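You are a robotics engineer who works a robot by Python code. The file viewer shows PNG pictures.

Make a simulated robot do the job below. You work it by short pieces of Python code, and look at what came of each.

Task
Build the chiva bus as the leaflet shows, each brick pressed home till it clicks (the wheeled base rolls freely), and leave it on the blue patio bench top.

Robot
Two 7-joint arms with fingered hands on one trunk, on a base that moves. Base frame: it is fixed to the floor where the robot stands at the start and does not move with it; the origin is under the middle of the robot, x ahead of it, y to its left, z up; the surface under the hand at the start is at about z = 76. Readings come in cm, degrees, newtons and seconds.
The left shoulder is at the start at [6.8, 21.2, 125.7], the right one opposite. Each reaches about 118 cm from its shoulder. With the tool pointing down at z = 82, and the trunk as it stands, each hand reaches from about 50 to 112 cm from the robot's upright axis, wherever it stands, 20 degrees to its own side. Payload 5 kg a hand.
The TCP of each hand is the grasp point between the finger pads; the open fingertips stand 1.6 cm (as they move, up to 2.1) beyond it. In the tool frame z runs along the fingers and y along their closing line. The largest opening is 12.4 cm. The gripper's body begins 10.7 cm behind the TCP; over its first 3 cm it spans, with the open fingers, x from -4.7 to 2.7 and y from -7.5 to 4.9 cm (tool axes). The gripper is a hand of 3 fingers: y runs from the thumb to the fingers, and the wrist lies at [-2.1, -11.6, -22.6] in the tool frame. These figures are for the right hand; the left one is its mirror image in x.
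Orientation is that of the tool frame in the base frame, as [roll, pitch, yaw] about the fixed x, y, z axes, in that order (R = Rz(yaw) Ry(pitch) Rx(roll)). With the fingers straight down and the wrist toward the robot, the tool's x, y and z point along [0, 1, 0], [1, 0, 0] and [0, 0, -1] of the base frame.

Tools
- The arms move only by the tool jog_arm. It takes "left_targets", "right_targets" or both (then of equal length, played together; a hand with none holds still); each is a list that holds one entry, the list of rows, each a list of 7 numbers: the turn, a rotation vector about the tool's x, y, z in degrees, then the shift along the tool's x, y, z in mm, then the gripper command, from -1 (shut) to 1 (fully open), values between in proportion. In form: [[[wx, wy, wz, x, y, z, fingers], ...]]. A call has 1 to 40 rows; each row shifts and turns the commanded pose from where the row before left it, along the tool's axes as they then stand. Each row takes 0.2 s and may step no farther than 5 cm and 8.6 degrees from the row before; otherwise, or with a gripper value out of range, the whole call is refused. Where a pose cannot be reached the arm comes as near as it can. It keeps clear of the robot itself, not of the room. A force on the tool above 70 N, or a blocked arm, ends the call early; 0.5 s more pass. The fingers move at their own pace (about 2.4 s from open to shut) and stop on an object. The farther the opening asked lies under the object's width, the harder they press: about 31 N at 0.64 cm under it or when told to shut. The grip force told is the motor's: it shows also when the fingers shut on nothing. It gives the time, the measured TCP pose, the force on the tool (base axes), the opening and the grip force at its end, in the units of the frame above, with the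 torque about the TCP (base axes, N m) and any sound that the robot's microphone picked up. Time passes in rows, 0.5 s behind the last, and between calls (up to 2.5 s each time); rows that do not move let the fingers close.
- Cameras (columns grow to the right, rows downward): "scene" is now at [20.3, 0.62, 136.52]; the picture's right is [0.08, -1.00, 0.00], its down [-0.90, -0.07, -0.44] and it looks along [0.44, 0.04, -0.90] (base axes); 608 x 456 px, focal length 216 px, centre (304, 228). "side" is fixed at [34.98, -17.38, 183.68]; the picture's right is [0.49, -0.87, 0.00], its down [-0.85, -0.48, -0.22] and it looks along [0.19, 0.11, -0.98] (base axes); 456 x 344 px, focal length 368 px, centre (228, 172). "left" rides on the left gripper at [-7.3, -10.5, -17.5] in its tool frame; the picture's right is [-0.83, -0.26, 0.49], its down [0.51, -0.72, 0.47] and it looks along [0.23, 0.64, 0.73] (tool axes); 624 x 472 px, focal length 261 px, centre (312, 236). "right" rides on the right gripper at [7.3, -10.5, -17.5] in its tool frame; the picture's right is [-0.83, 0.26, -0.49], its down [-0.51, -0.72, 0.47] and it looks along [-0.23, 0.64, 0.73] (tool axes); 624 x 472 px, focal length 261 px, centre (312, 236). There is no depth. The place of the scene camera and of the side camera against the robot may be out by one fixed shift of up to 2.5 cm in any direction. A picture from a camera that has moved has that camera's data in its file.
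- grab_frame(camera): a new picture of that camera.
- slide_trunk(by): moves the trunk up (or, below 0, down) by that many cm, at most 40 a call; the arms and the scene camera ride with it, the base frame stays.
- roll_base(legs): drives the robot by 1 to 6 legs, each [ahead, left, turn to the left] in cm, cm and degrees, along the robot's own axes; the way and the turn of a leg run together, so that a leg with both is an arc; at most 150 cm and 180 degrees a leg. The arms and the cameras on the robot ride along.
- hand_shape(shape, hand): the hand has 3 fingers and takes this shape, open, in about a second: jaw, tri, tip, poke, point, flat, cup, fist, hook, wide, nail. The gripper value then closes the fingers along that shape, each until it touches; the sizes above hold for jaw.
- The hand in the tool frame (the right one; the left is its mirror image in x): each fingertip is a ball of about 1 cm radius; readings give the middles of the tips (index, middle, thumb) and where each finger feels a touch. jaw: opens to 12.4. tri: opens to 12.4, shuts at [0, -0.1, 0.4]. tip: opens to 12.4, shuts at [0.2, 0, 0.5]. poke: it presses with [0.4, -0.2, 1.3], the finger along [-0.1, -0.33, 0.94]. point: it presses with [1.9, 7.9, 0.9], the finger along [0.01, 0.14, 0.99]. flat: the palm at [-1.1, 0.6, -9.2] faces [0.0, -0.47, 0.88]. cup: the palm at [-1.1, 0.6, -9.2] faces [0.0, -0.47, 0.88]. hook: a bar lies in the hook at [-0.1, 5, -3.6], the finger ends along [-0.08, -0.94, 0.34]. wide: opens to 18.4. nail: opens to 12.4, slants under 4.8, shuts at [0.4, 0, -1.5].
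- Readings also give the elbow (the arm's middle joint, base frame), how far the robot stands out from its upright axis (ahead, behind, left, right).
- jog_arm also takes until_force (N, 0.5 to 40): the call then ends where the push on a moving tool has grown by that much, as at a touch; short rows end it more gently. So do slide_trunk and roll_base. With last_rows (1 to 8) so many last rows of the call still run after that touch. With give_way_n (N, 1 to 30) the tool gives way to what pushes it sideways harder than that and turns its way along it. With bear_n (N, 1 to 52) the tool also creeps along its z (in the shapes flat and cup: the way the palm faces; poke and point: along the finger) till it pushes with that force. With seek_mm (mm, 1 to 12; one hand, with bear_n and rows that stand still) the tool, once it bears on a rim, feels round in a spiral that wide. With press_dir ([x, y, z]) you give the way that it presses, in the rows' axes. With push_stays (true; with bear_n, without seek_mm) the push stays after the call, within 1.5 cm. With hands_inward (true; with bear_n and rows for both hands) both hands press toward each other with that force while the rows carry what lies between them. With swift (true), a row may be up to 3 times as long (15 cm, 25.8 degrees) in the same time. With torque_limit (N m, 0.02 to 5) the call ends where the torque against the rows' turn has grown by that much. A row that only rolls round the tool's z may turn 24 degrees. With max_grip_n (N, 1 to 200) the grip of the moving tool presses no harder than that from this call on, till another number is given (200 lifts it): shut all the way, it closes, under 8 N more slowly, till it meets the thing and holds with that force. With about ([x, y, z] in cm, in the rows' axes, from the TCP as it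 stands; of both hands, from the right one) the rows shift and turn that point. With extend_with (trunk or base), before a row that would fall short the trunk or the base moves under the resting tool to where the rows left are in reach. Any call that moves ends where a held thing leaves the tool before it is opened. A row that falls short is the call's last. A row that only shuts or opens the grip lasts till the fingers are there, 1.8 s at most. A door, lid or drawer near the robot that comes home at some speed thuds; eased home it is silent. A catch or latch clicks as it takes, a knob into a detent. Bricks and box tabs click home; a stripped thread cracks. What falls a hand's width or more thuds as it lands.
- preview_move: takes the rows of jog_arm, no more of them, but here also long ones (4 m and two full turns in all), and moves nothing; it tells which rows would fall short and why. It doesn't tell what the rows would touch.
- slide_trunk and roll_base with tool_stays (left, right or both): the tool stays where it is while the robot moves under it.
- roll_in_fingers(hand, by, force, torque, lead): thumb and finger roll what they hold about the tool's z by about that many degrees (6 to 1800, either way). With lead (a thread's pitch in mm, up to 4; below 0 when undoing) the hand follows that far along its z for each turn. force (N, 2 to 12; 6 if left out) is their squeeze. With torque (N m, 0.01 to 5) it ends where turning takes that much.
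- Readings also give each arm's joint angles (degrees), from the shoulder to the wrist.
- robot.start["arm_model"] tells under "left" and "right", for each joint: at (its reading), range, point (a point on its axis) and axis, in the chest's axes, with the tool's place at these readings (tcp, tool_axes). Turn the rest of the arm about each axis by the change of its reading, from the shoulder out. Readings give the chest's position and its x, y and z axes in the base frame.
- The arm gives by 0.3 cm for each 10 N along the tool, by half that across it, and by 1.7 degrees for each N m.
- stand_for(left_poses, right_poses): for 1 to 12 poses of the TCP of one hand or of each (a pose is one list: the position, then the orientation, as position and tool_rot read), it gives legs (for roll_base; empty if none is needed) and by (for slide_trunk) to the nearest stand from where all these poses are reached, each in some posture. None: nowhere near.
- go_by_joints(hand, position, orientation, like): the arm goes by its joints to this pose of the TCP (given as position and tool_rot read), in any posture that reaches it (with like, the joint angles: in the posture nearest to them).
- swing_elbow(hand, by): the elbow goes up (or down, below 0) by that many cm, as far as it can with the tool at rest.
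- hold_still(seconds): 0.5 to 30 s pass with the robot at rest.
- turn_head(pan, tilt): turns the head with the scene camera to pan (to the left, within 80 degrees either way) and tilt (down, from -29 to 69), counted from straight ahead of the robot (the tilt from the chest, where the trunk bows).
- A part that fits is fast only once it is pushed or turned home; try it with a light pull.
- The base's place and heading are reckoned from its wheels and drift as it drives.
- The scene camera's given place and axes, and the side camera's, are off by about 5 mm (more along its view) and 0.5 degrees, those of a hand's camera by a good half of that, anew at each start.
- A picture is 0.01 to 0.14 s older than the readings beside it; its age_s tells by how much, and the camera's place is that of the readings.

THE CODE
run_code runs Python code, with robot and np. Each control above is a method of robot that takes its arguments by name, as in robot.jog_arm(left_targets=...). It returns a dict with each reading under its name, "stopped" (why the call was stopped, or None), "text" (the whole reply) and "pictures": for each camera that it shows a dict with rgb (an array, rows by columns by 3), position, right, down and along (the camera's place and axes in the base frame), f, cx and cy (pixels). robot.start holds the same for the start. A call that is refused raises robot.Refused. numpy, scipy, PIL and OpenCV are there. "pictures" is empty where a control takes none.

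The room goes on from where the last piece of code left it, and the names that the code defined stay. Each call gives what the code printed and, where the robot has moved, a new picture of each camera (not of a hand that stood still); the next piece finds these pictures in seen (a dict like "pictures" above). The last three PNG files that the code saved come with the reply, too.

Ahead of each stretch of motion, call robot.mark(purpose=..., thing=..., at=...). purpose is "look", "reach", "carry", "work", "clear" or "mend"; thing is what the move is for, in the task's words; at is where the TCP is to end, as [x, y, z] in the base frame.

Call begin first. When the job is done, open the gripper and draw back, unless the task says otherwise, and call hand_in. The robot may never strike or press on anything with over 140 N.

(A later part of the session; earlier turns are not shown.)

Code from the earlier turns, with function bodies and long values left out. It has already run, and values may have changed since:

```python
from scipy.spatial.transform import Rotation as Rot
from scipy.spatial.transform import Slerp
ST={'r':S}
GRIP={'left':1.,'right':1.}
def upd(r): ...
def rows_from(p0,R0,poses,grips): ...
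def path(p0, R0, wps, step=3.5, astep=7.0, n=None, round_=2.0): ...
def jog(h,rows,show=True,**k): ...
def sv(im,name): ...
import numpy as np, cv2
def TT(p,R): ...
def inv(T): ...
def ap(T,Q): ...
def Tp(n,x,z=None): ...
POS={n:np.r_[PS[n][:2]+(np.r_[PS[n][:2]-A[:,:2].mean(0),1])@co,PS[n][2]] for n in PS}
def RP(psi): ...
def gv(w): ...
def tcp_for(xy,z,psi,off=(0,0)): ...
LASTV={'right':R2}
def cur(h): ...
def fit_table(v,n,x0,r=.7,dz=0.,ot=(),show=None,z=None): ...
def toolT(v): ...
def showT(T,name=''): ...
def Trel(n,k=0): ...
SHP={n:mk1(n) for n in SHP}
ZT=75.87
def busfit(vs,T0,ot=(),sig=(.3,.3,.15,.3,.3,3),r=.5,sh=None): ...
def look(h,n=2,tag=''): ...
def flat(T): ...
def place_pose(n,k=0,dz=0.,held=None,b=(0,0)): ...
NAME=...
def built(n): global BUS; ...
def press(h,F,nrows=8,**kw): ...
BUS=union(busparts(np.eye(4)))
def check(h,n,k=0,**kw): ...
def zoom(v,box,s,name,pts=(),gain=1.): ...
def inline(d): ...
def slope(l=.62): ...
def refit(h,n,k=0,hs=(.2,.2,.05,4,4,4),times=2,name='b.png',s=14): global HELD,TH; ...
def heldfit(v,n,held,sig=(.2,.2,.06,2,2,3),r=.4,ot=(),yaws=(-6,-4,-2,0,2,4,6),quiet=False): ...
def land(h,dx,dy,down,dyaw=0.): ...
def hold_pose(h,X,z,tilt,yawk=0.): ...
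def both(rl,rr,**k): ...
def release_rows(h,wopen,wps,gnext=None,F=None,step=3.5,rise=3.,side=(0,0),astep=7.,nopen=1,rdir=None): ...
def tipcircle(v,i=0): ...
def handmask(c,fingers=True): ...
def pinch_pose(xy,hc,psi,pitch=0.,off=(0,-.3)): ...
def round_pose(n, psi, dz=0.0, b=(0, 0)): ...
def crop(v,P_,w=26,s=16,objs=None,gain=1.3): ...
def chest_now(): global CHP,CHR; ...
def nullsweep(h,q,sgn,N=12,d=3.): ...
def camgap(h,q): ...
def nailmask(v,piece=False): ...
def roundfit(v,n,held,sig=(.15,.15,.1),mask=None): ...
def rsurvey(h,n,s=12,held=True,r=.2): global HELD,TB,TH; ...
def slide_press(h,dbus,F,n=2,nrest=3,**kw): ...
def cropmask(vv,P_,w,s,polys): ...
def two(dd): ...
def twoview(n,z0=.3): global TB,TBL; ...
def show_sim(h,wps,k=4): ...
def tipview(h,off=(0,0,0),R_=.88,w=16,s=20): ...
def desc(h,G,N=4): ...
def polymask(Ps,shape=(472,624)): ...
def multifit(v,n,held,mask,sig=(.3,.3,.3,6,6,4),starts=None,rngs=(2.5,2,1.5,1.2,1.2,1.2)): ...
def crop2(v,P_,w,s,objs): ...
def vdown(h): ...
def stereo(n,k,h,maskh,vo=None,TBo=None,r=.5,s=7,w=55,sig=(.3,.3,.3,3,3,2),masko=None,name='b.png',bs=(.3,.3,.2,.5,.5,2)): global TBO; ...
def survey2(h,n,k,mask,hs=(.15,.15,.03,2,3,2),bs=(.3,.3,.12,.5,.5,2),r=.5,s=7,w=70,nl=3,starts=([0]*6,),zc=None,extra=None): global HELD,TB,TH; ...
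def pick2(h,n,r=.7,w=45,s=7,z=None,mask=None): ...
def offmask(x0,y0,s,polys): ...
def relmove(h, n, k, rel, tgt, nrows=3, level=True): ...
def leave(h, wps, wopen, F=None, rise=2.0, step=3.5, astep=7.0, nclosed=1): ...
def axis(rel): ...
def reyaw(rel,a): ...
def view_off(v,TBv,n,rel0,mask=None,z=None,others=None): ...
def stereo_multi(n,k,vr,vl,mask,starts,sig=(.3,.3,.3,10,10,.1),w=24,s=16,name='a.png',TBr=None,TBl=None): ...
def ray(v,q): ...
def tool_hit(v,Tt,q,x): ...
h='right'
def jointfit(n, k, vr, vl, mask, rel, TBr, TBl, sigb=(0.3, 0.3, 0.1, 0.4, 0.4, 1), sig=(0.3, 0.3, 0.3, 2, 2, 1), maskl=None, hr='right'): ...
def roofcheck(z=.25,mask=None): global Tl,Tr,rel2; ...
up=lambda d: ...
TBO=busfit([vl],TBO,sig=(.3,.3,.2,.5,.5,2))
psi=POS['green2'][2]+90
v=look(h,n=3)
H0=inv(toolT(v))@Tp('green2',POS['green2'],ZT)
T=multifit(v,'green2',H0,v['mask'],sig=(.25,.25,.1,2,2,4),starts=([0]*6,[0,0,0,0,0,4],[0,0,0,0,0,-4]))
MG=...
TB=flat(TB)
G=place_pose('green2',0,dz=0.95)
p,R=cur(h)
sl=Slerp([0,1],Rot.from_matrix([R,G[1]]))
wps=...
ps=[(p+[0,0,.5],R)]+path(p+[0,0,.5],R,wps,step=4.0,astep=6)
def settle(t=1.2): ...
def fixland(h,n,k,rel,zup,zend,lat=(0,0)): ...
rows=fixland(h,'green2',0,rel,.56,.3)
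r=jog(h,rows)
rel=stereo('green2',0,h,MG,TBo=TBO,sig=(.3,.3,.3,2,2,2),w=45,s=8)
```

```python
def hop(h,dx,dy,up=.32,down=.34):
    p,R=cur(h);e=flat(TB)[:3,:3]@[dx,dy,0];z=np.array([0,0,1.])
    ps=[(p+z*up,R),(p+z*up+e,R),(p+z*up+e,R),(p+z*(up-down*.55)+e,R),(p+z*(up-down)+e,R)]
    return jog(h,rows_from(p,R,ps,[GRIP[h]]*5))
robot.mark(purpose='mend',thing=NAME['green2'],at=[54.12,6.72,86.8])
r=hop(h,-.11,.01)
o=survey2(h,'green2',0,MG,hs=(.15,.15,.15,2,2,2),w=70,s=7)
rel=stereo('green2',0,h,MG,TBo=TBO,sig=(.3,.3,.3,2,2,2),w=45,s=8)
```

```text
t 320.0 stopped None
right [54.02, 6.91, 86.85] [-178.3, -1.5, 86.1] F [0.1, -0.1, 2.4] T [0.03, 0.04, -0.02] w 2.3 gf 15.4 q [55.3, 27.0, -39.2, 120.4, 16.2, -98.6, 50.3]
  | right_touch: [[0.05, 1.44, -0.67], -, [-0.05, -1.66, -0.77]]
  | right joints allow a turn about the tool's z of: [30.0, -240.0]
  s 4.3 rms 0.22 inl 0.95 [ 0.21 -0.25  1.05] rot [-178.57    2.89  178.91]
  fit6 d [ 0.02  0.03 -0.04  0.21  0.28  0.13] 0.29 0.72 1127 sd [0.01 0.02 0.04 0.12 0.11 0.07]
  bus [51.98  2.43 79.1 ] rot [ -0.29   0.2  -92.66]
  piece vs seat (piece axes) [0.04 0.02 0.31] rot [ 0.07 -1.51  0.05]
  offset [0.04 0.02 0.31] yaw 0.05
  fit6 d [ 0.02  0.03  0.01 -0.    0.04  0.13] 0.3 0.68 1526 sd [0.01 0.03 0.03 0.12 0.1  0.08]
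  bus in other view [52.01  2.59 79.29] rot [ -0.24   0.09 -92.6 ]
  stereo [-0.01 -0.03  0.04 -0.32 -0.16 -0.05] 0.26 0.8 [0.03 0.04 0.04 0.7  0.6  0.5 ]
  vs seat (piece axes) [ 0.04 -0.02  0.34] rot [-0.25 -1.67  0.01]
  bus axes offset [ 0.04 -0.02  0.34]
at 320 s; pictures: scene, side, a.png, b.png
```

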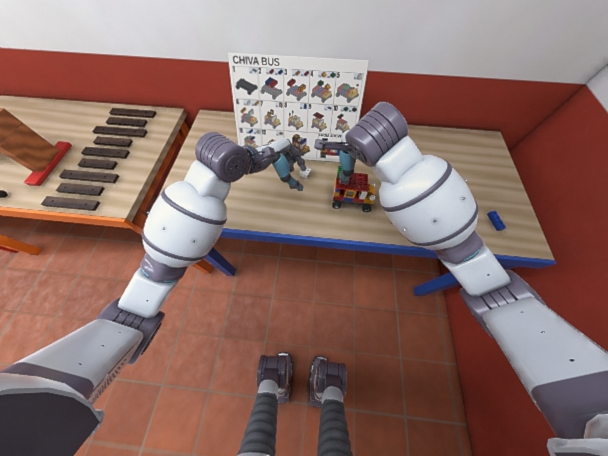

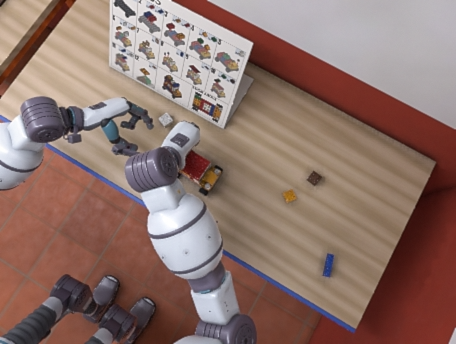

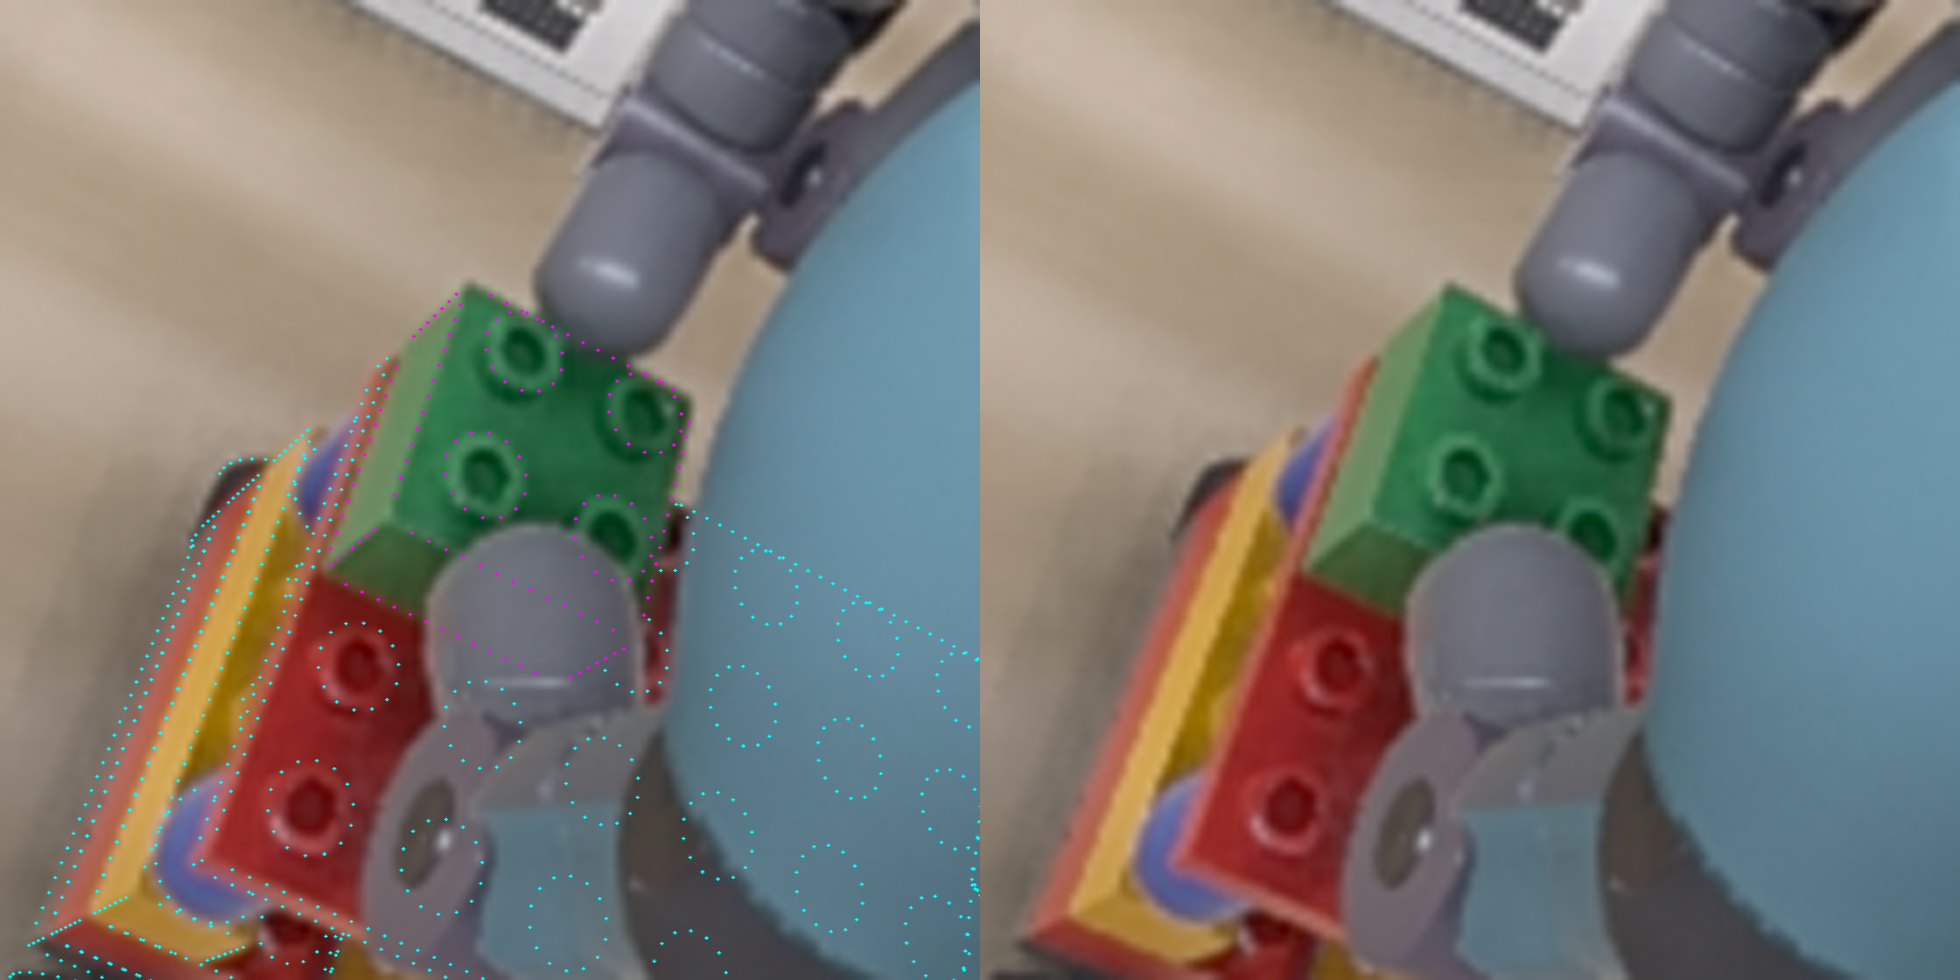

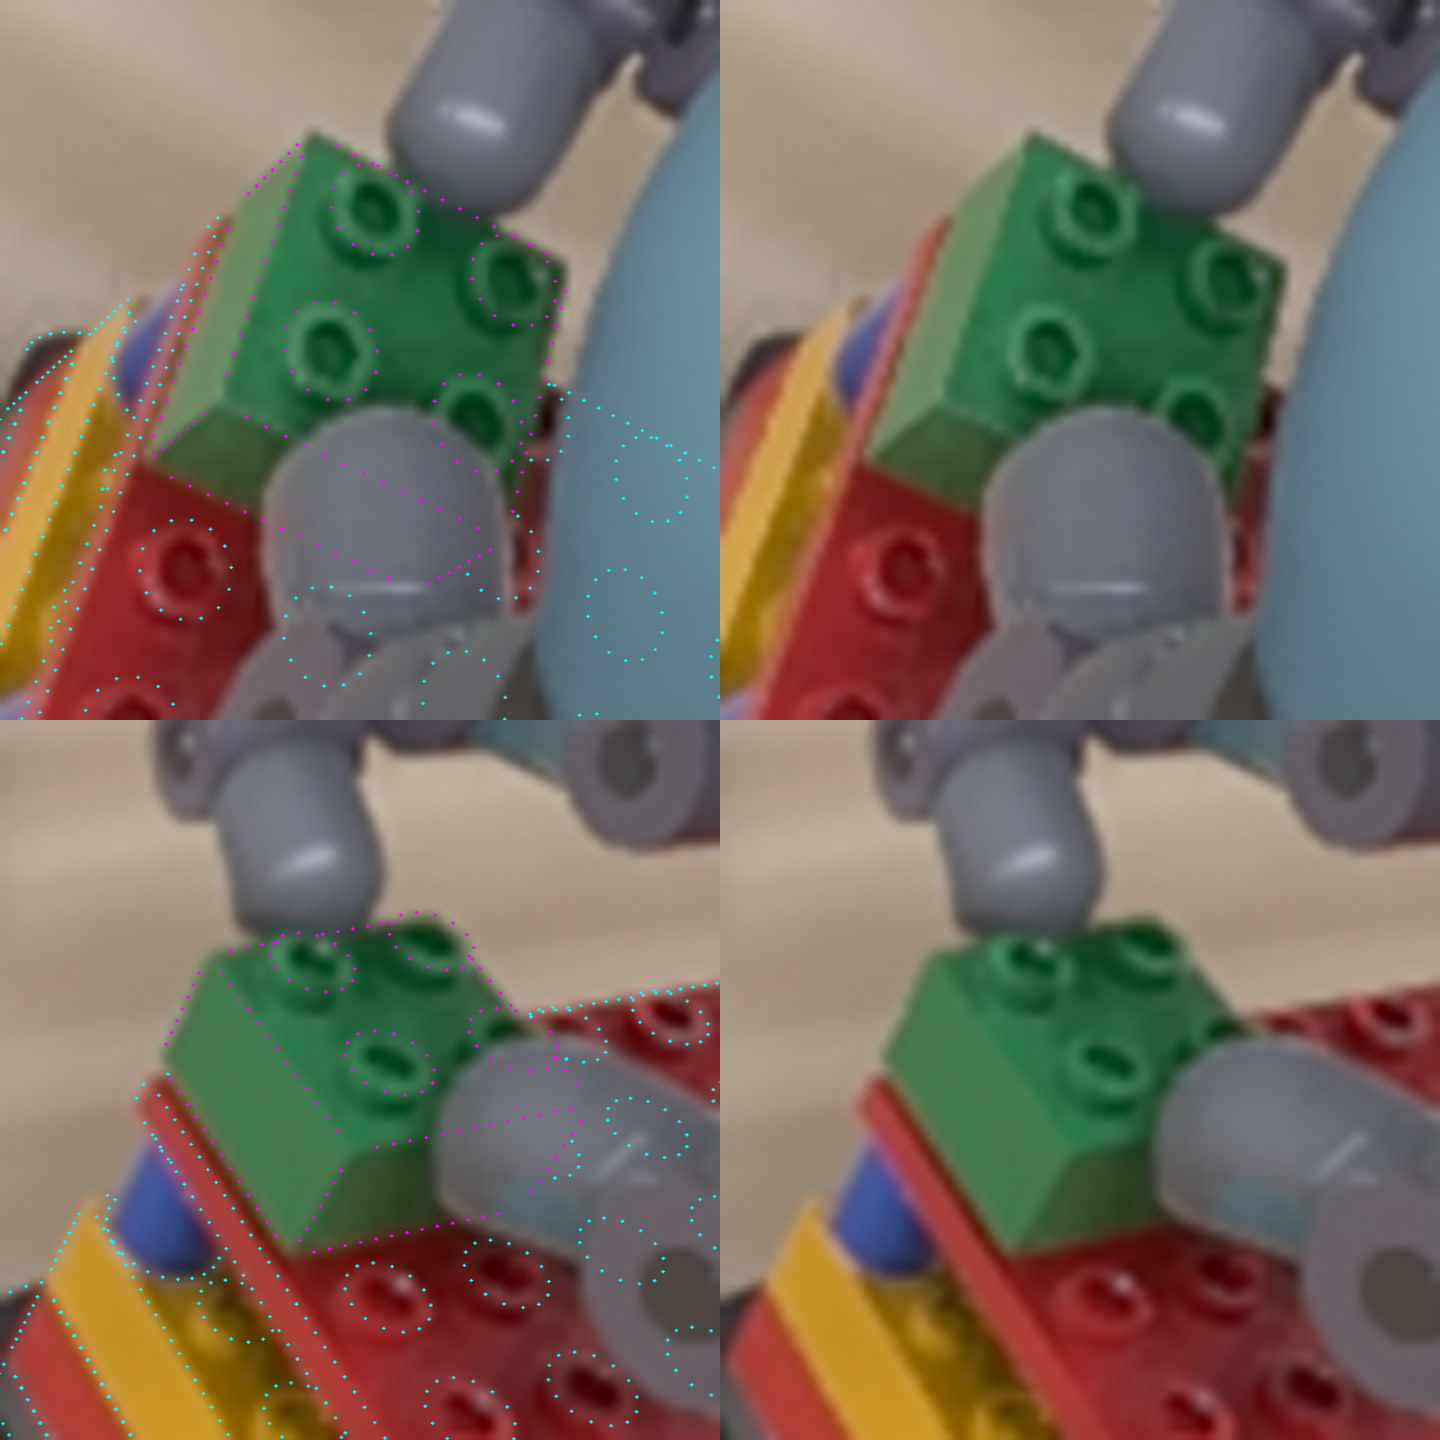

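```python
robot.mark(purpose='work',thing=NAME['green2'],at=[54.05,6.85,86.3])
ok=press('right',15,9,press_dir=vdown('right'))
o=survey2(h,'green2',0,MG,hs=(.15,.15,.3,2,2,2),w=70,s=7)
rel=stereo('green2',0,h,MG,TBo=TBO,sig=(.3,.3,.3,2,2,2),w=45,s=8)
```

```text
t 321.9 stopped None
right [54.08, 6.82, 86.36] [-178.7, -1.7, 86.1] F [0.7, 0.0, 15.3] T [-0.01, 0.01, 0.02] w 2.52 gf 14.5 q [54.7, 27.1, -39.3, 120.2, 15.7, -97.7, 50.4]
  | right_touch: [[0.0, 1.41, -0.75], -, [-0.01, -1.7, -1.07]]
  | right joints allow a turn about the tool's z of: [30.0, -240.0]
  | heard: click
CLICK
  s 4.2 rms 0.23 inl 0.92 [ 0.2  -0.15  0.95] rot [-178.66    2.51  179.1 ]
  fit6 d [-0.07  0.04  0.03  0.08  0.28 -0.  ] 0.29 0.71 1115 sd [0.01 0.02 0.04 0.13 0.11 0.07]
  bus [52.05  2.37 79.13] rot [ -0.28   0.07 -92.66]
  piece vs seat (piece axes) [ 0.07  0.04 -0.04] rot [ 0.35 -0.91 -0.17]
  offset [ 0.07  0.04 -0.04] yaw -0.17
  fit6 d [-0.01  0.02 -0.   -0.02  0.09  0.  ] 0.3 0.68 1530 sd [0.01 0.03 0.03 0.12 0.1  0.08]
  bus in other view [52.06  2.6  79.28] rot [ -0.33   0.06 -92.59]
  stereo [-0.01 -0.03  0.03  0.09  0.17  0.23] 0.27 0.79 [0.03 0.04 0.04 0.73 0.64 0.54]
  vs seat (piece axes) [ 0.06  0.02 -0.01] rot [ 0.44 -0.75  0.06]
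  bus axes offset [ 0.06  0.02 -0.01]
at 322 s; pictures: scene, right, side, a.png, b.png
```

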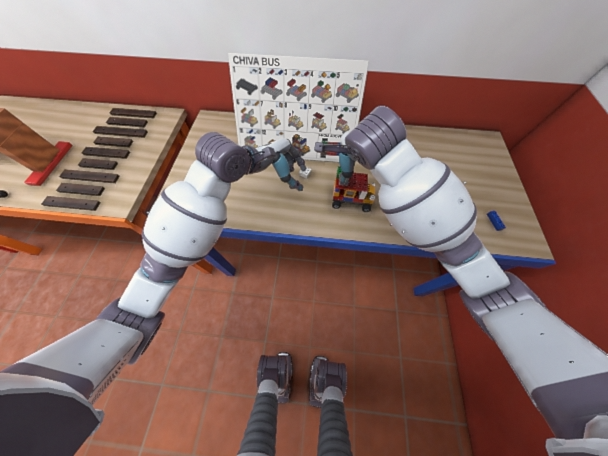

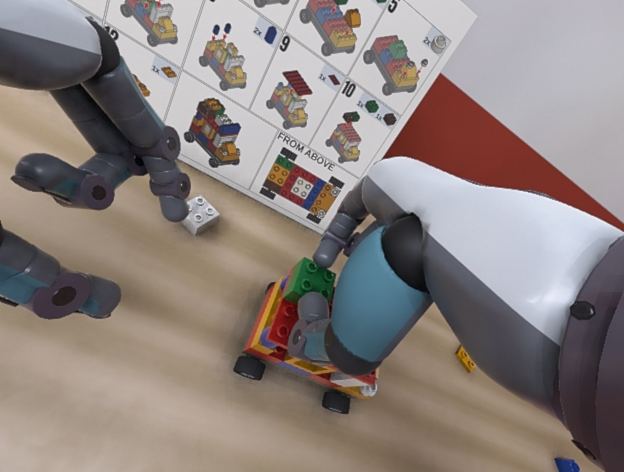

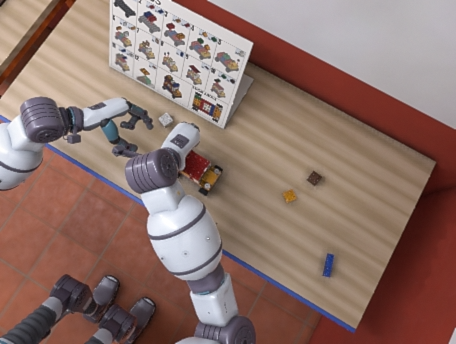

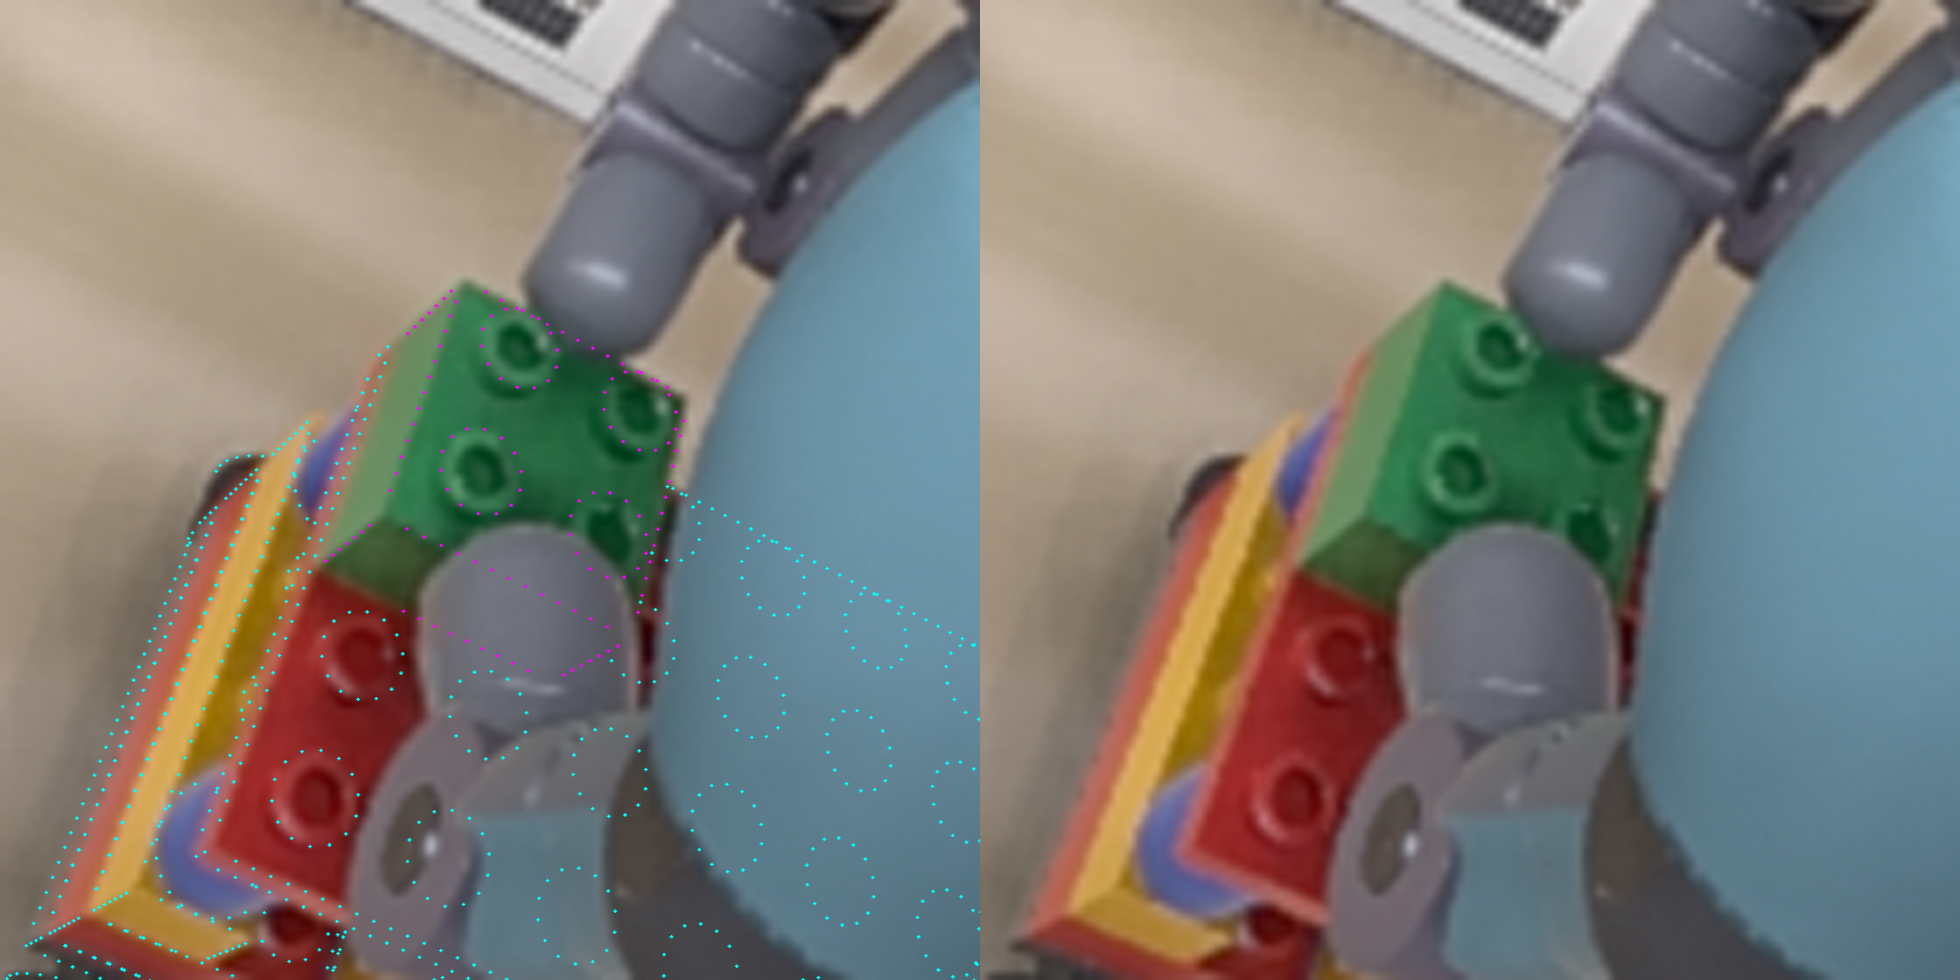

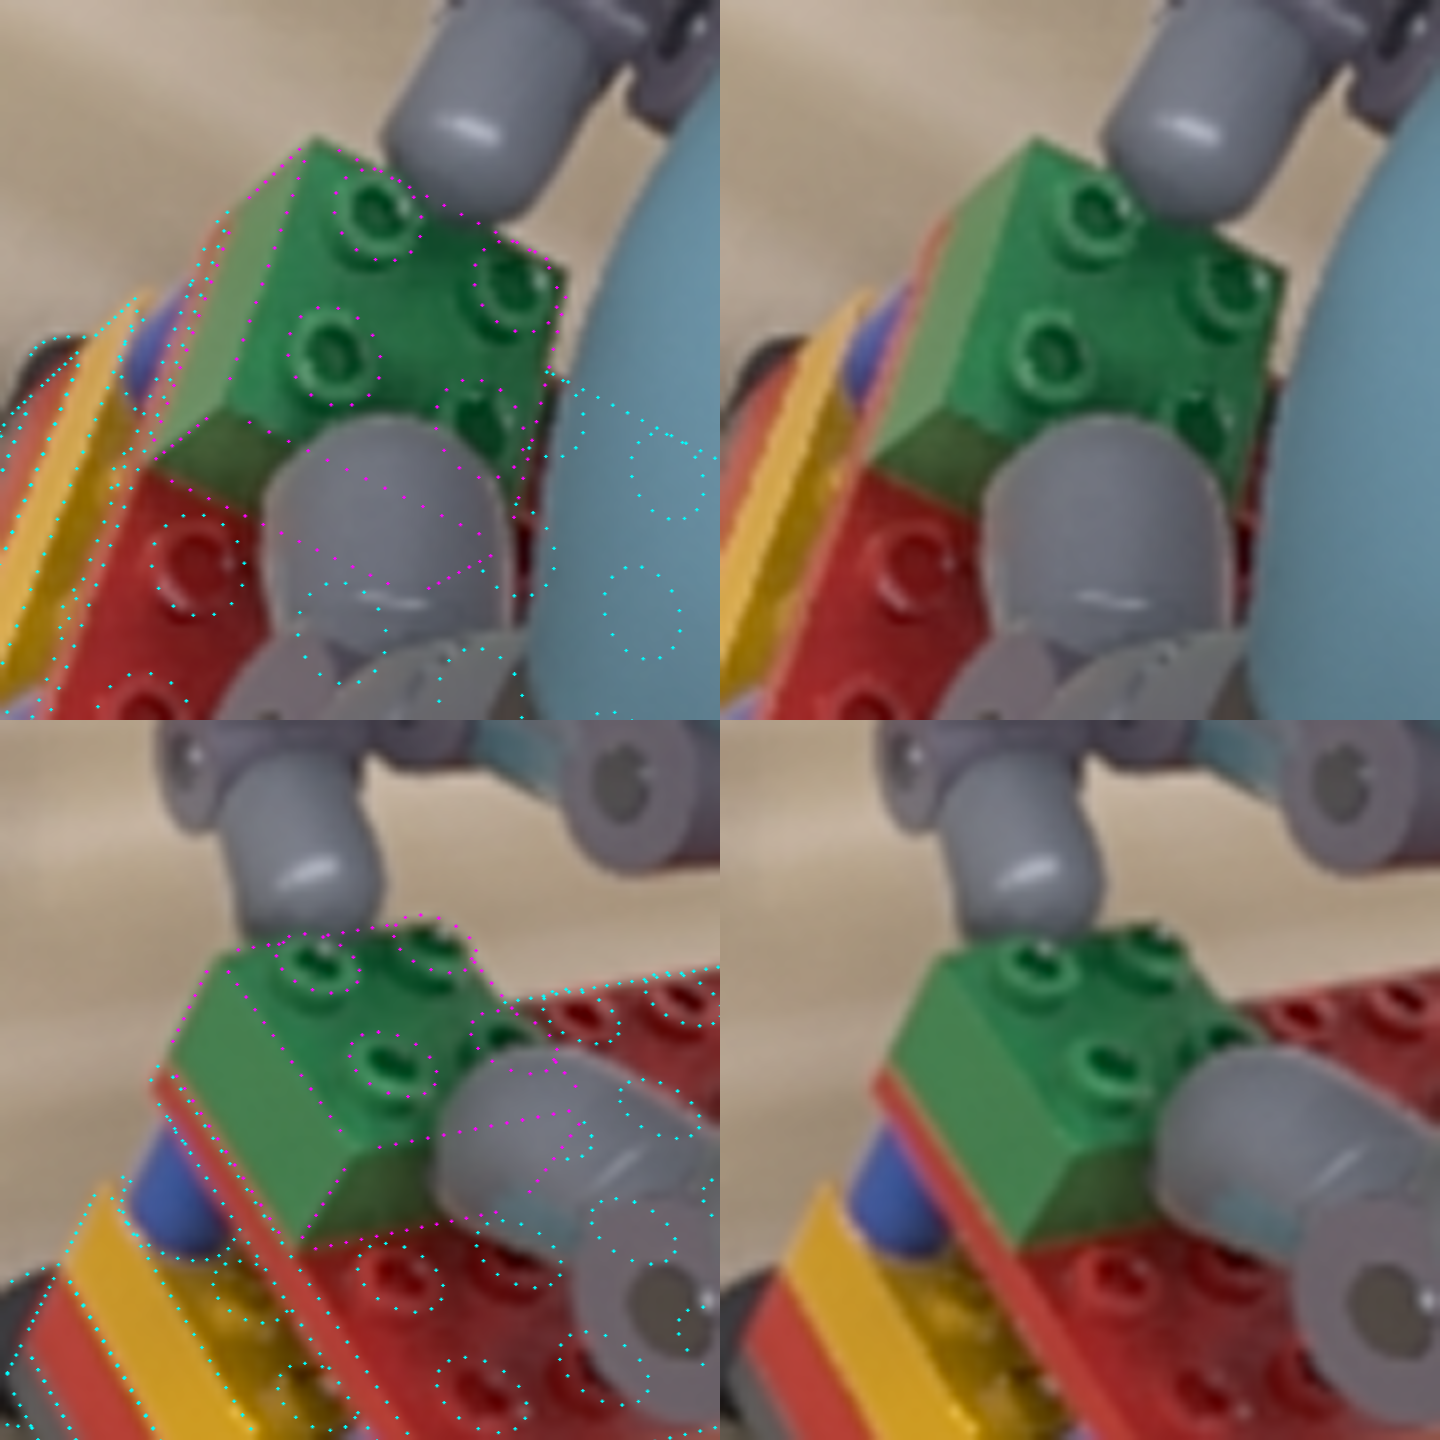

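```python
built('green2');TB=flat(TB);TB[2,3]=79.08
psi=POS['brown'][2]+90
H=tcp_for(POS['brown'][:2],79.1,psi,off=(0.31,-0.25));p,R=cur(h)
wps=[(p+[0,0,3.2],R),(np.array([57,-8,88.5]),RP(-5)),(H[0]+[-1,2.5,1.8],H[1]),H]
G2=place_pose('brown',90,dz=1.0);print(G2[0],Rot.from_matrix(G2[1]).as_euler('xyz',degrees=True))
back=[(H[0]+[0,0,2],H[1]),(np.array([60,-16,88]),RP(30)),(np.array([52,0,89.5]),RP(75)),G2]
out=show_sim(h,wps+back,k=4)
```

```text
[50.92  7.4  87.32] [-178.62   -2.49  176.38]
[ 56.  27. -39. 121.  16. -99.  50.] 0.0 elb [ 19.4 -26.4  89.5] wr [ 43.    4.7 110.5] 9.4
[ 54.  34. -33. 122.  22. -96.  47.] 0.0 elb [ 17.4 -31.7  91.5] wr [ 44.1  -2.6 111.6] 9.5
[ 51.  41. -27. 118.  26. -88.  42.] 0.0 elb [ 14.1 -36.8  93.7] wr [ 46.4 -11.3 110.1] 9.6
[ 50.  44. -24. 108.  29. -79.  37.] 0.0 elb [ 12.8 -38.9  95. ] wr [ 50.6 -19.1 106.8] 9.7
[ 51.  45. -23.  96.  32. -70.  31.] 0.0 elb [ 13.  -39.7  96. ] wr [ 54.8 -26.9 103.4] 9.9
[ 51.  48. -23.  97.  40. -68.  22.] 0.0 elb [ 12.6 -41.3  97.5] wr [ 54.2 -28.2 105.3] 10.4
[ 52.  50. -24. 104.  52. -68.   8.] 0.0 elb [ 12.2 -42.7  99.1] wr [ 51.8 -25.4 108.7] 10.7
[ 55.  50. -27. 109.  63. -70.  -6.] 0.0 elb [ 13.3 -42.5  99.6] wr [ 50.7 -21.7 110.9] 10.6
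[ 58.  48. -31. 111.  71. -74. -20.] 0.0 elb [ 15.6 -40.8  99. ] wr [ 50.7 -16.7 111.5] 9.9
[ 62.  42. -37. 111.  77. -80. -31.] 0.0 elb [ 19.4 -37.1  97.8] wr [ 51.6 -10.  111.6] 8.8
[ 65.  36. -42. 107.  78. -83. -35.] 0.0 elb [ 22.7 -32.9  96.6] wr [ 53.3  -3.8 110. ] 8.2
at 322 s; pictures: none, as the robot has not moved
```

```python
def release2(h,w0,wps,w1,rise=3.0,step=4.2,astep=7.,first=1.3):
    F=max(0,ST['r'][h+'_force'][2]);p,R=cur(h);g0=GRIP[h]
    rows=[[0,0,0,*[float(a) for a in R.T@[0,0,.36*F]],g0],[0,0,0,0,0,0,gv(w0)]]
    p1=p+[0,0,.006*F];ps=[(p1+[0,0,first],R)];ps+=path(ps[0][0],R,[(p1+[0,0,rise],R)]+wps,step=step,astep=astep)
    return rows+rows_from(p1,R,ps,[gv(w0)]*3+[gv(w1)]*(len(ps)-3))
rows=release2(h,4.4,wps[1:],4.4,rise=3.8);print(np.round(rows,1))
robot.mark(purpose='reach',thing=NAME['brown'],at=[float(a) for a in H[0]])
r=jog(h,rows);settle(1.0)
im=pick2(h,'brown',w=50,s=7);sv(im,'a.png')
v=LASTV[h];POS['yplate']=fit_table(v,'yplate',POS['yplate'],r=.7,z=ZT)
vl=look('left',n=4);TBO=busfit([vl],TBO,sig=(.3,.3,.2,.5,.5,2));showT(TBO,'left bus')
sv(crop2(vl,ap(TBO,[-1,0,5]),w=85,s=5,objs=[(BUS,TBO)]),'b.png')
```

```text
[[  0.    0.    0.    0.2  -0.1  -5.5  -1. ]
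 [  0.    0.    0.    0.    0.    0.   -0.3]
 [  0.    0.    0.    0.4  -0.3 -13.   -0.3]
 [  0.    0.   -0.    0.7  -0.5 -23.4  -0.3]
 [ -0.3  -0.4   0.3 -36.1   9.6   1.4  -0.3]
 [ -0.3  -0.4   0.3 -37.6  10.2   3.4  -0.3]
 [ -0.3  -0.4   0.3 -37.5  10.4   3.8  -0.3]
 [ -0.3  -0.4   0.4 -36.9  11.3   4.8  -0.3]
 [  0.    0.    0.7 -31.1  19.6  13.3  -0.3]
 [  0.    0.    0.7 -30.8  20.   13.3  -0.3]
 [  0.    0.    0.7 -30.6  20.3  13.3  -0.3]
 [  0.    0.    0.7 -30.3  20.7  13.3  -0.3]
 [  0.    0.    0.7 -30.1  21.1  13.3  -0.3]
 [  0.    0.    0.5 -29.1  19.6  16.5  -0.3]
 [  0.    0.    0.  -12.5   7.5   9.8  -0.3]]
t 326.5 stopped None
right [67.27, -29.16, 78.76] [-179.4, 0.1, 80.8] F [-0.5, 0.5, 0.6] T [0.02, 0.0, -0.06] w 4.38 gf 0.0 q [50.9, 44.7, -21.8, 91.6, 33.2, -67.7, 27.8]
  | right joints allow a turn about the tool's z of: [90.0, -180.0]
settled [67.26, -29.15, 78.73] [-179.5, 0.1, 80.8] [52.16, 19.55, 85.94]
  brown [ 67.4  -28.58 -99.21] 0.24 0.89 190
  in tool [0.52 0.09 2.81] rot [-179.47   -0.15 -179.97]
  yplate [ 59.38 -24.79 -37.13] 0.38 0.73 188
  fit6 d [-0.03  0.04  0.07 -0.05 -0.14 -0.  ] 0.29 0.8 1724 sd [0.01 0.02 0.03 0.1  0.09 0.08]
  left bus [52.01  2.7  79.35] rot [ -0.19   0.02 -92.6 ]
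at 328 s; pictures: scene, right, side, a.png, b.png
```

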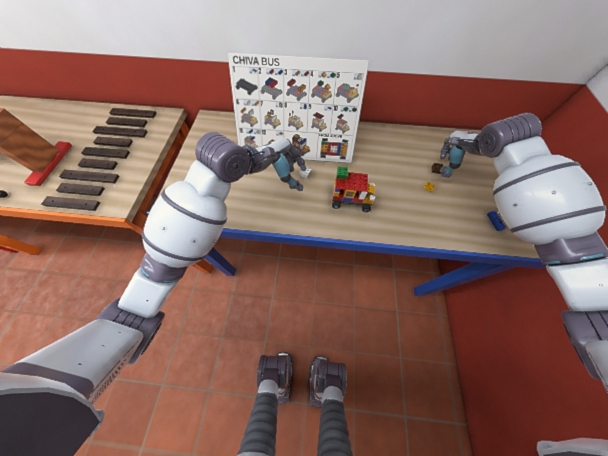

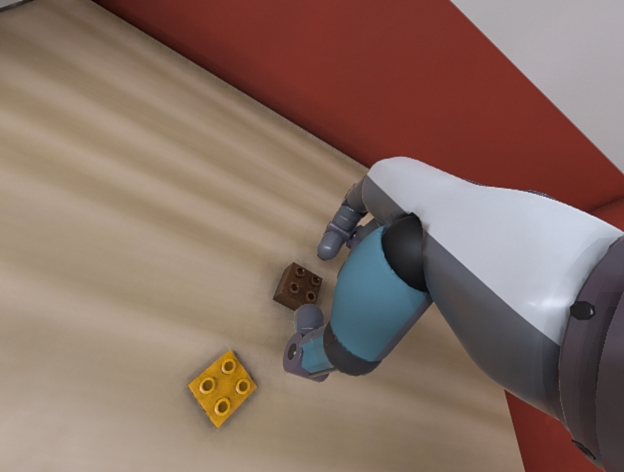

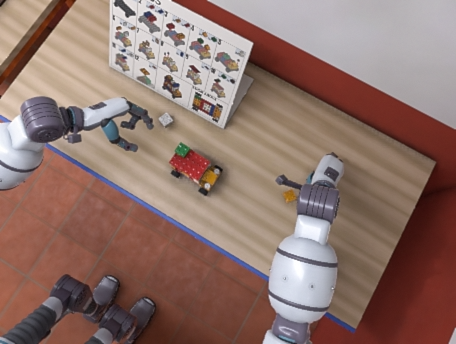

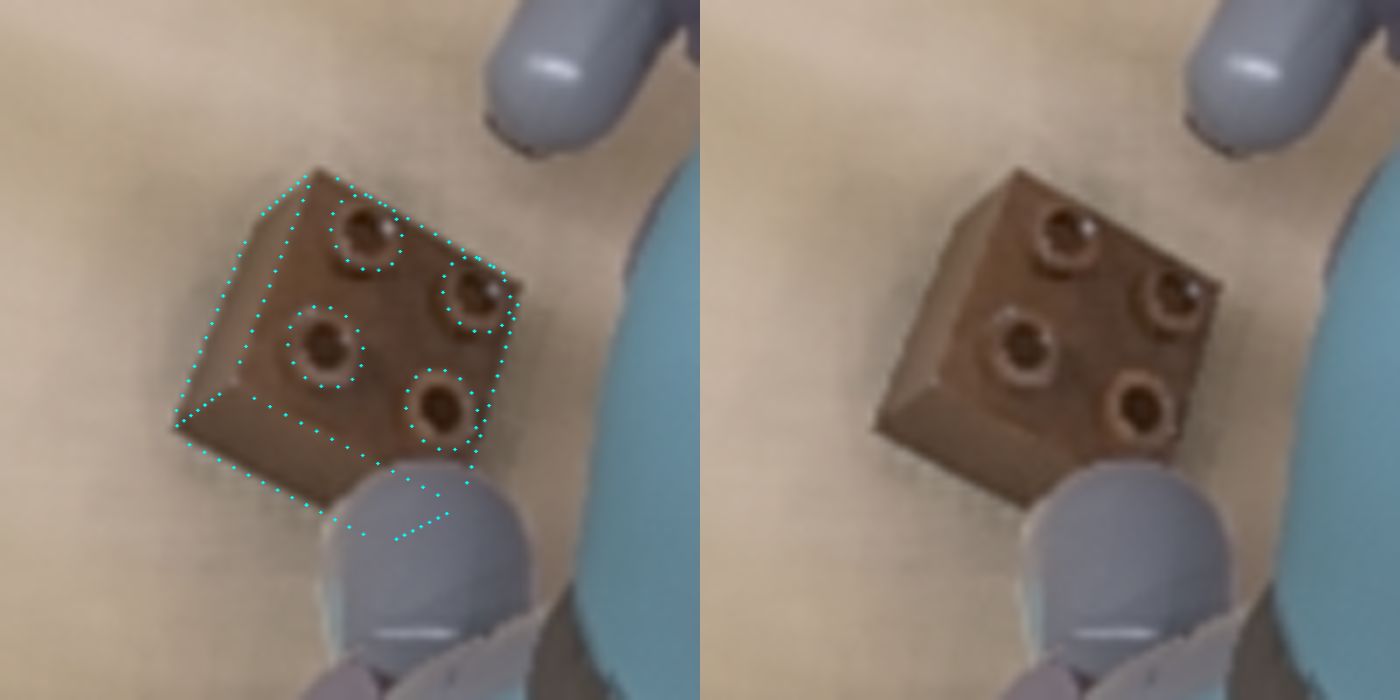

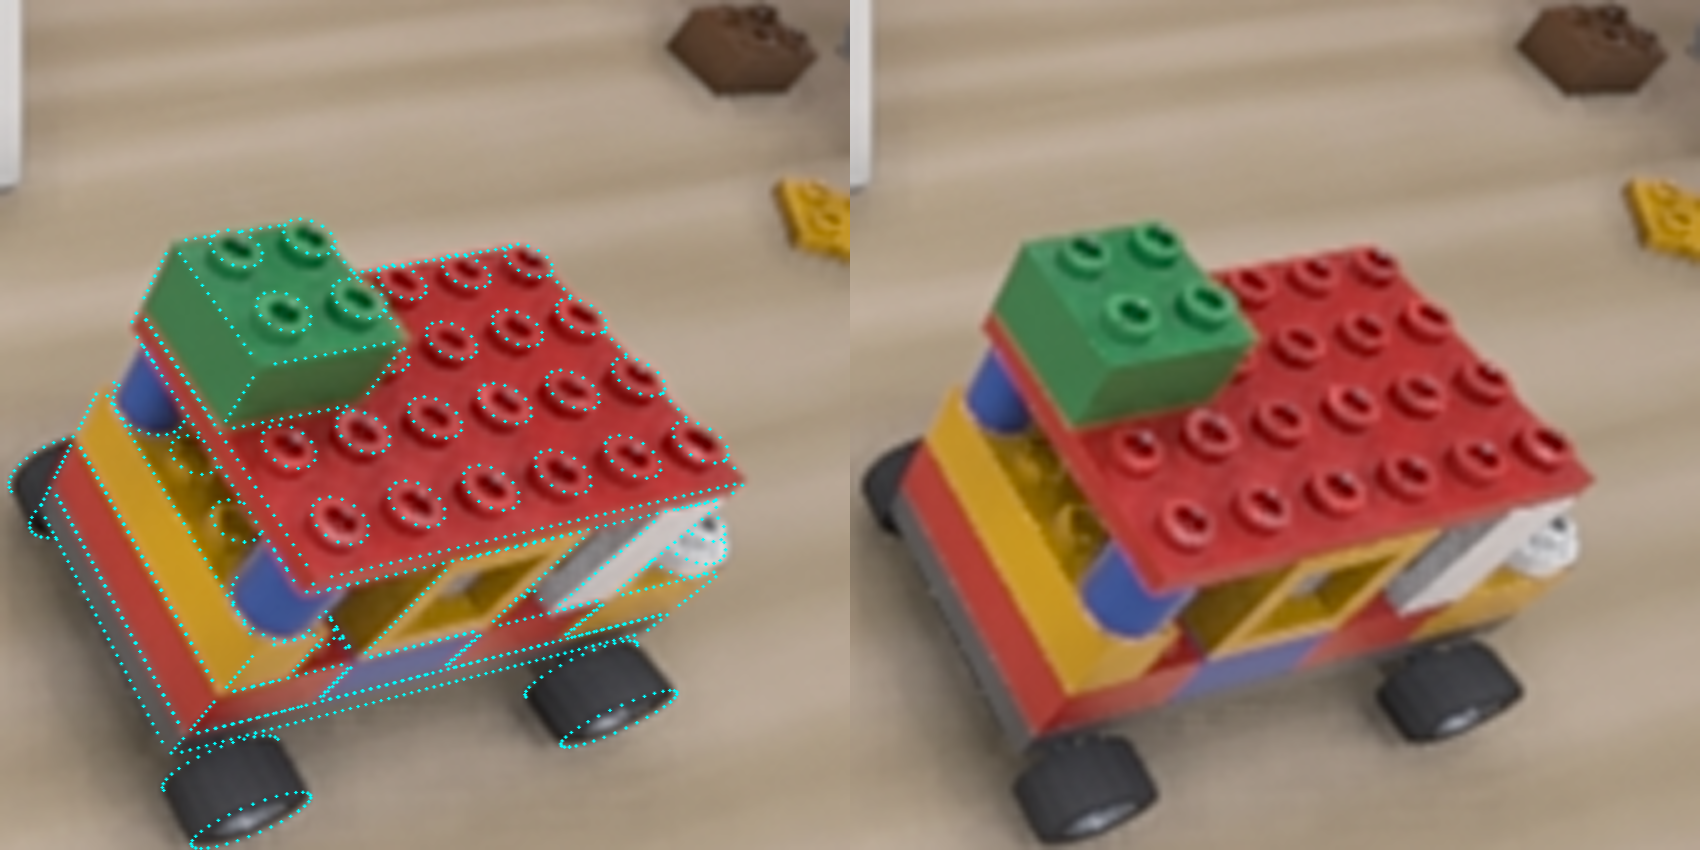

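```python
psi=POS['brown'][2]+90
G=tcp_for(POS['brown'][:2],76.58,psi,off=(0.27,-0.25))
robot.mark(purpose='reach',thing=NAME['brown'],at=[float(a) for a in G[0]])
rows=desc(h,G,4)+[[0,0,0,0,0,0,-1]]*2
r=jog(h,rows,max_grip_n=15);print(r['right_fingertips'])
v=look(h,n=3);H0=inv(toolT(v))@Tp('brown',POS['brown'],ZT);showT(H0,'expected')
T=multifit(v,'brown',H0,MG,sig=(.25,.25,.1,2,2,4),starts=([0]*6,[0,0,0,0,0,4],[0,0,0,0,0,-4]));HELD=inv(toolT(v))@T
sv(crop2(v,ap(T,[0,0,1]),45,7,[(SHP['brown'],T)]),'a.png')
```

```text
t 330.5 stopped None
right [67.61, -28.87, 76.64] [180.0, 0.0, 80.7] F [-1.0, -0.5, 0.0] T [0.04, -0.03, 0.02] w 2.42 gf 14.8 q [50.5, 44.0, -22.9, 89.9, 32.1, -65.0, 28.3]
  | right_touch: [[0.16, 1.59, -0.95], -, [0.12, -1.73, -1.08]]
  | right joints allow a turn about the tool's z of: [190.0, -180.0]
[[0.52, 2.18, -1.5], [-1.24, -0.55, -6.73], [0.29, -2.5, -1.59]]
  expected [ 0.28 -0.24  0.75] rot [-179.92   -0.05  179.97]
  s 3.6 rms 0.23 inl 0.93 [ 0.25 -0.27  0.78] rot [-179.27    0.19  179.32]
  s 3.6 rms 0.23 inl 0.94 [ 0.25 -0.27  0.78] rot [-179.18    0.17  179.2 ]
  s 3.6 rms 0.23 inl 0.92 [ 0.25 -0.26  0.78] rot [-179.13    0.17  179.05]
at 330 s; pictures: scene, right, side, a.png
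```

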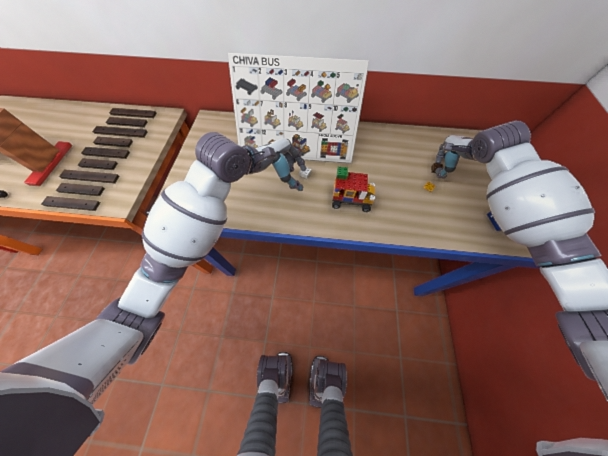

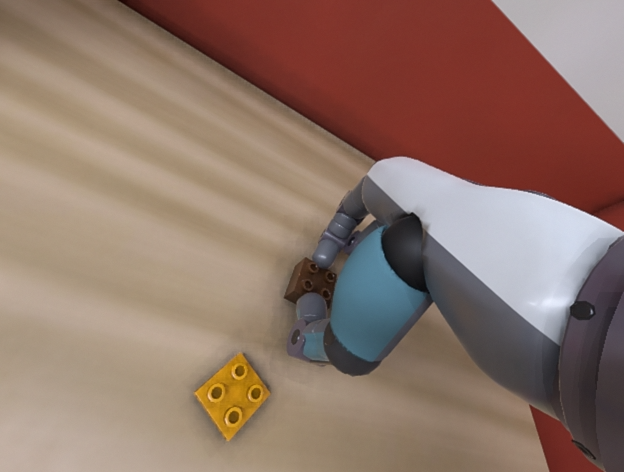

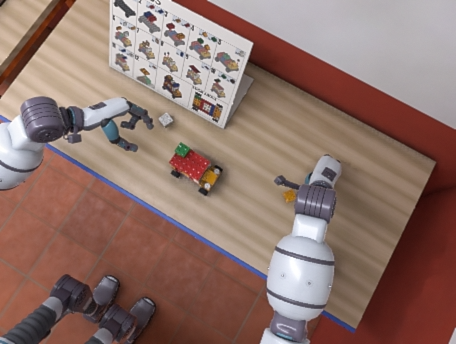

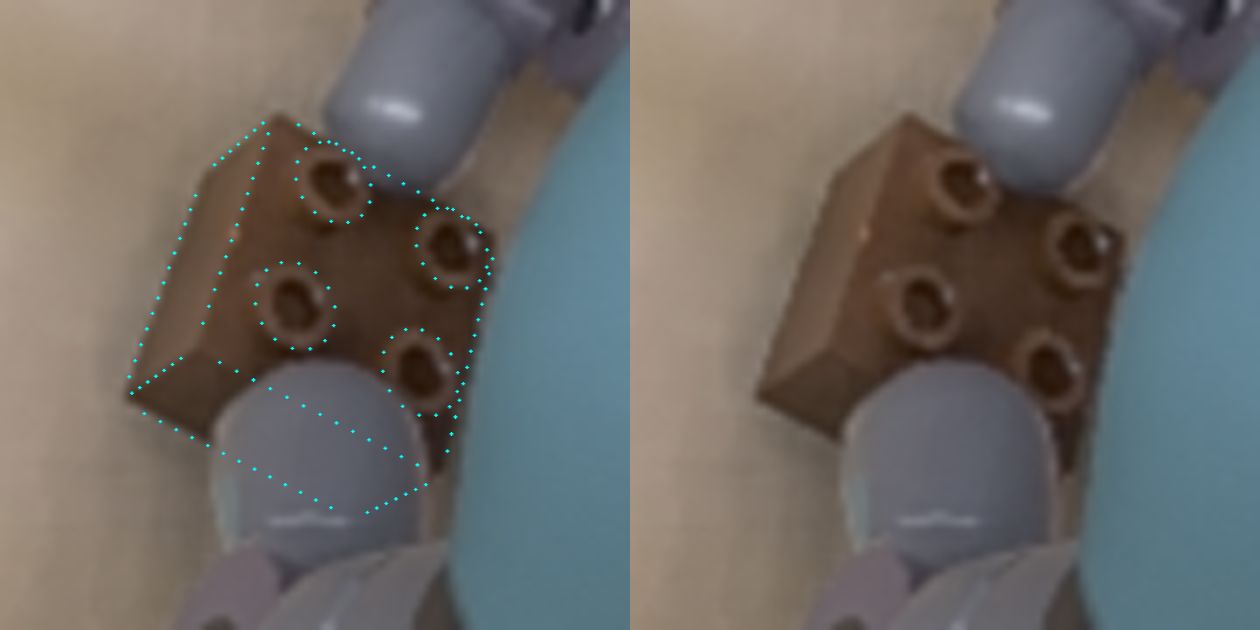

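```python
TB[:2,3]+=[-.03,.08]
G=place_pose('brown',90,dz=1.2,b=(0,-.5));print(G[0])
p,R=cur(h);sl=Slerp([0,1],Rot.from_matrix([R,G[1]]))
wps=[(p+[0,0,3.2],R),(np.array([62,-20,86]),sl(.3).as_matrix()),(np.array([54,-6,89.8]),sl(.75).as_matrix()),(G[0]+[-.1,-2.5,2.2],G[1]),(G[0]+[0,0,1.2],G[1]),G]
ps=[(p+[0,0,.5],R)]+path(p+[0,0,.5],R,wps,step=3.8,astep=7.5)
rows=rows_from(p,R,ps,[-1]*len(ps));print(len(rows));print(robot.preview_move(right_targets=[rows])['text'])
robot.mark(purpose='carry',thing=NAME['brown'],at=[float(a) for a in G[0]])
r=jog(h,rows);settle()
o=survey2(h,'brown',90,MG,hs=(.2,.2,.25,3,3,2),w=70,s=7)
rel=stereo('brown',90,h,MG,TBo=TBO,sig=(.3,.3,.3,2,2,2),w=55,s=7)
```

```text
[50.41  7.62 87.36]
17
every row is in reach
right fingertips at the last pose, as now bent (base frame): [[50.1, 9.7, 88.7], [51.7, 7.1, 94.0], [50.1, 5.1, 88.9]]
t 334.3 stopped None
right [50.46, 7.59, 87.52] [-179.3, -0.3, 176.5] F [0.3, 0.2, -0.1] T [0.03, -0.01, -0.01] w 2.41 gf 14.7 q [63.8, 36.2, -41.1, 109.0, 76.2, -81.9, -35.7]
  | right_touch: [[0.22, 1.51, -0.97], -, [0.11, -1.69, -1.0]]
  | right joints allow a turn about the tool's z of: [110.0, -160.0]
settled [50.47, 7.61, 87.52] [-179.4, -0.2, 176.4] [52.04, 19.56, 86.05]
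  s 4.7 rms 0.27 inl 0.82 [ 0.21 -0.24  0.86] rot [-179.73    0.87  179.44]
  fit6 d [-0.05 -0.07  0.05 -0.31  0.28 -0.18] 0.33 0.75 1432 sd [0.01 0.01 0.03 0.11 0.1  0.07]
  bus [52.11  2.37 79.13] rot [ -0.27  -0.33 -92.84]
  piece vs seat (piece axes) [-0.62  0.08  1.2 ] rot [-0.03 -0.94 -0.03]
  offset [-0.08 -0.62  1.2 ] yaw -0.03
  fit6 d [-0.05  0.05  0.07  0.06  0.07 -0.01] 0.3 0.62 1465 sd [0.01 0.03 0.03 0.14 0.11 0.09]
  bus in other view [51.95  2.73 79.42] rot [ -0.27   0.08 -92.61]
  stereo [-0.   -0.   -0.01 -0.03  0.05 -0.15] 0.27 0.76 [0.02 0.03 0.02 0.7  0.56 0.43]
  vs seat (piece axes) [-0.63  0.07  1.2 ] rot [-0.07 -0.89 -0.18]
  bus axes offset [-0.07 -0.63  1.2 ]
at 336 s; pictures: scene, right, side, a.png, b.png
```

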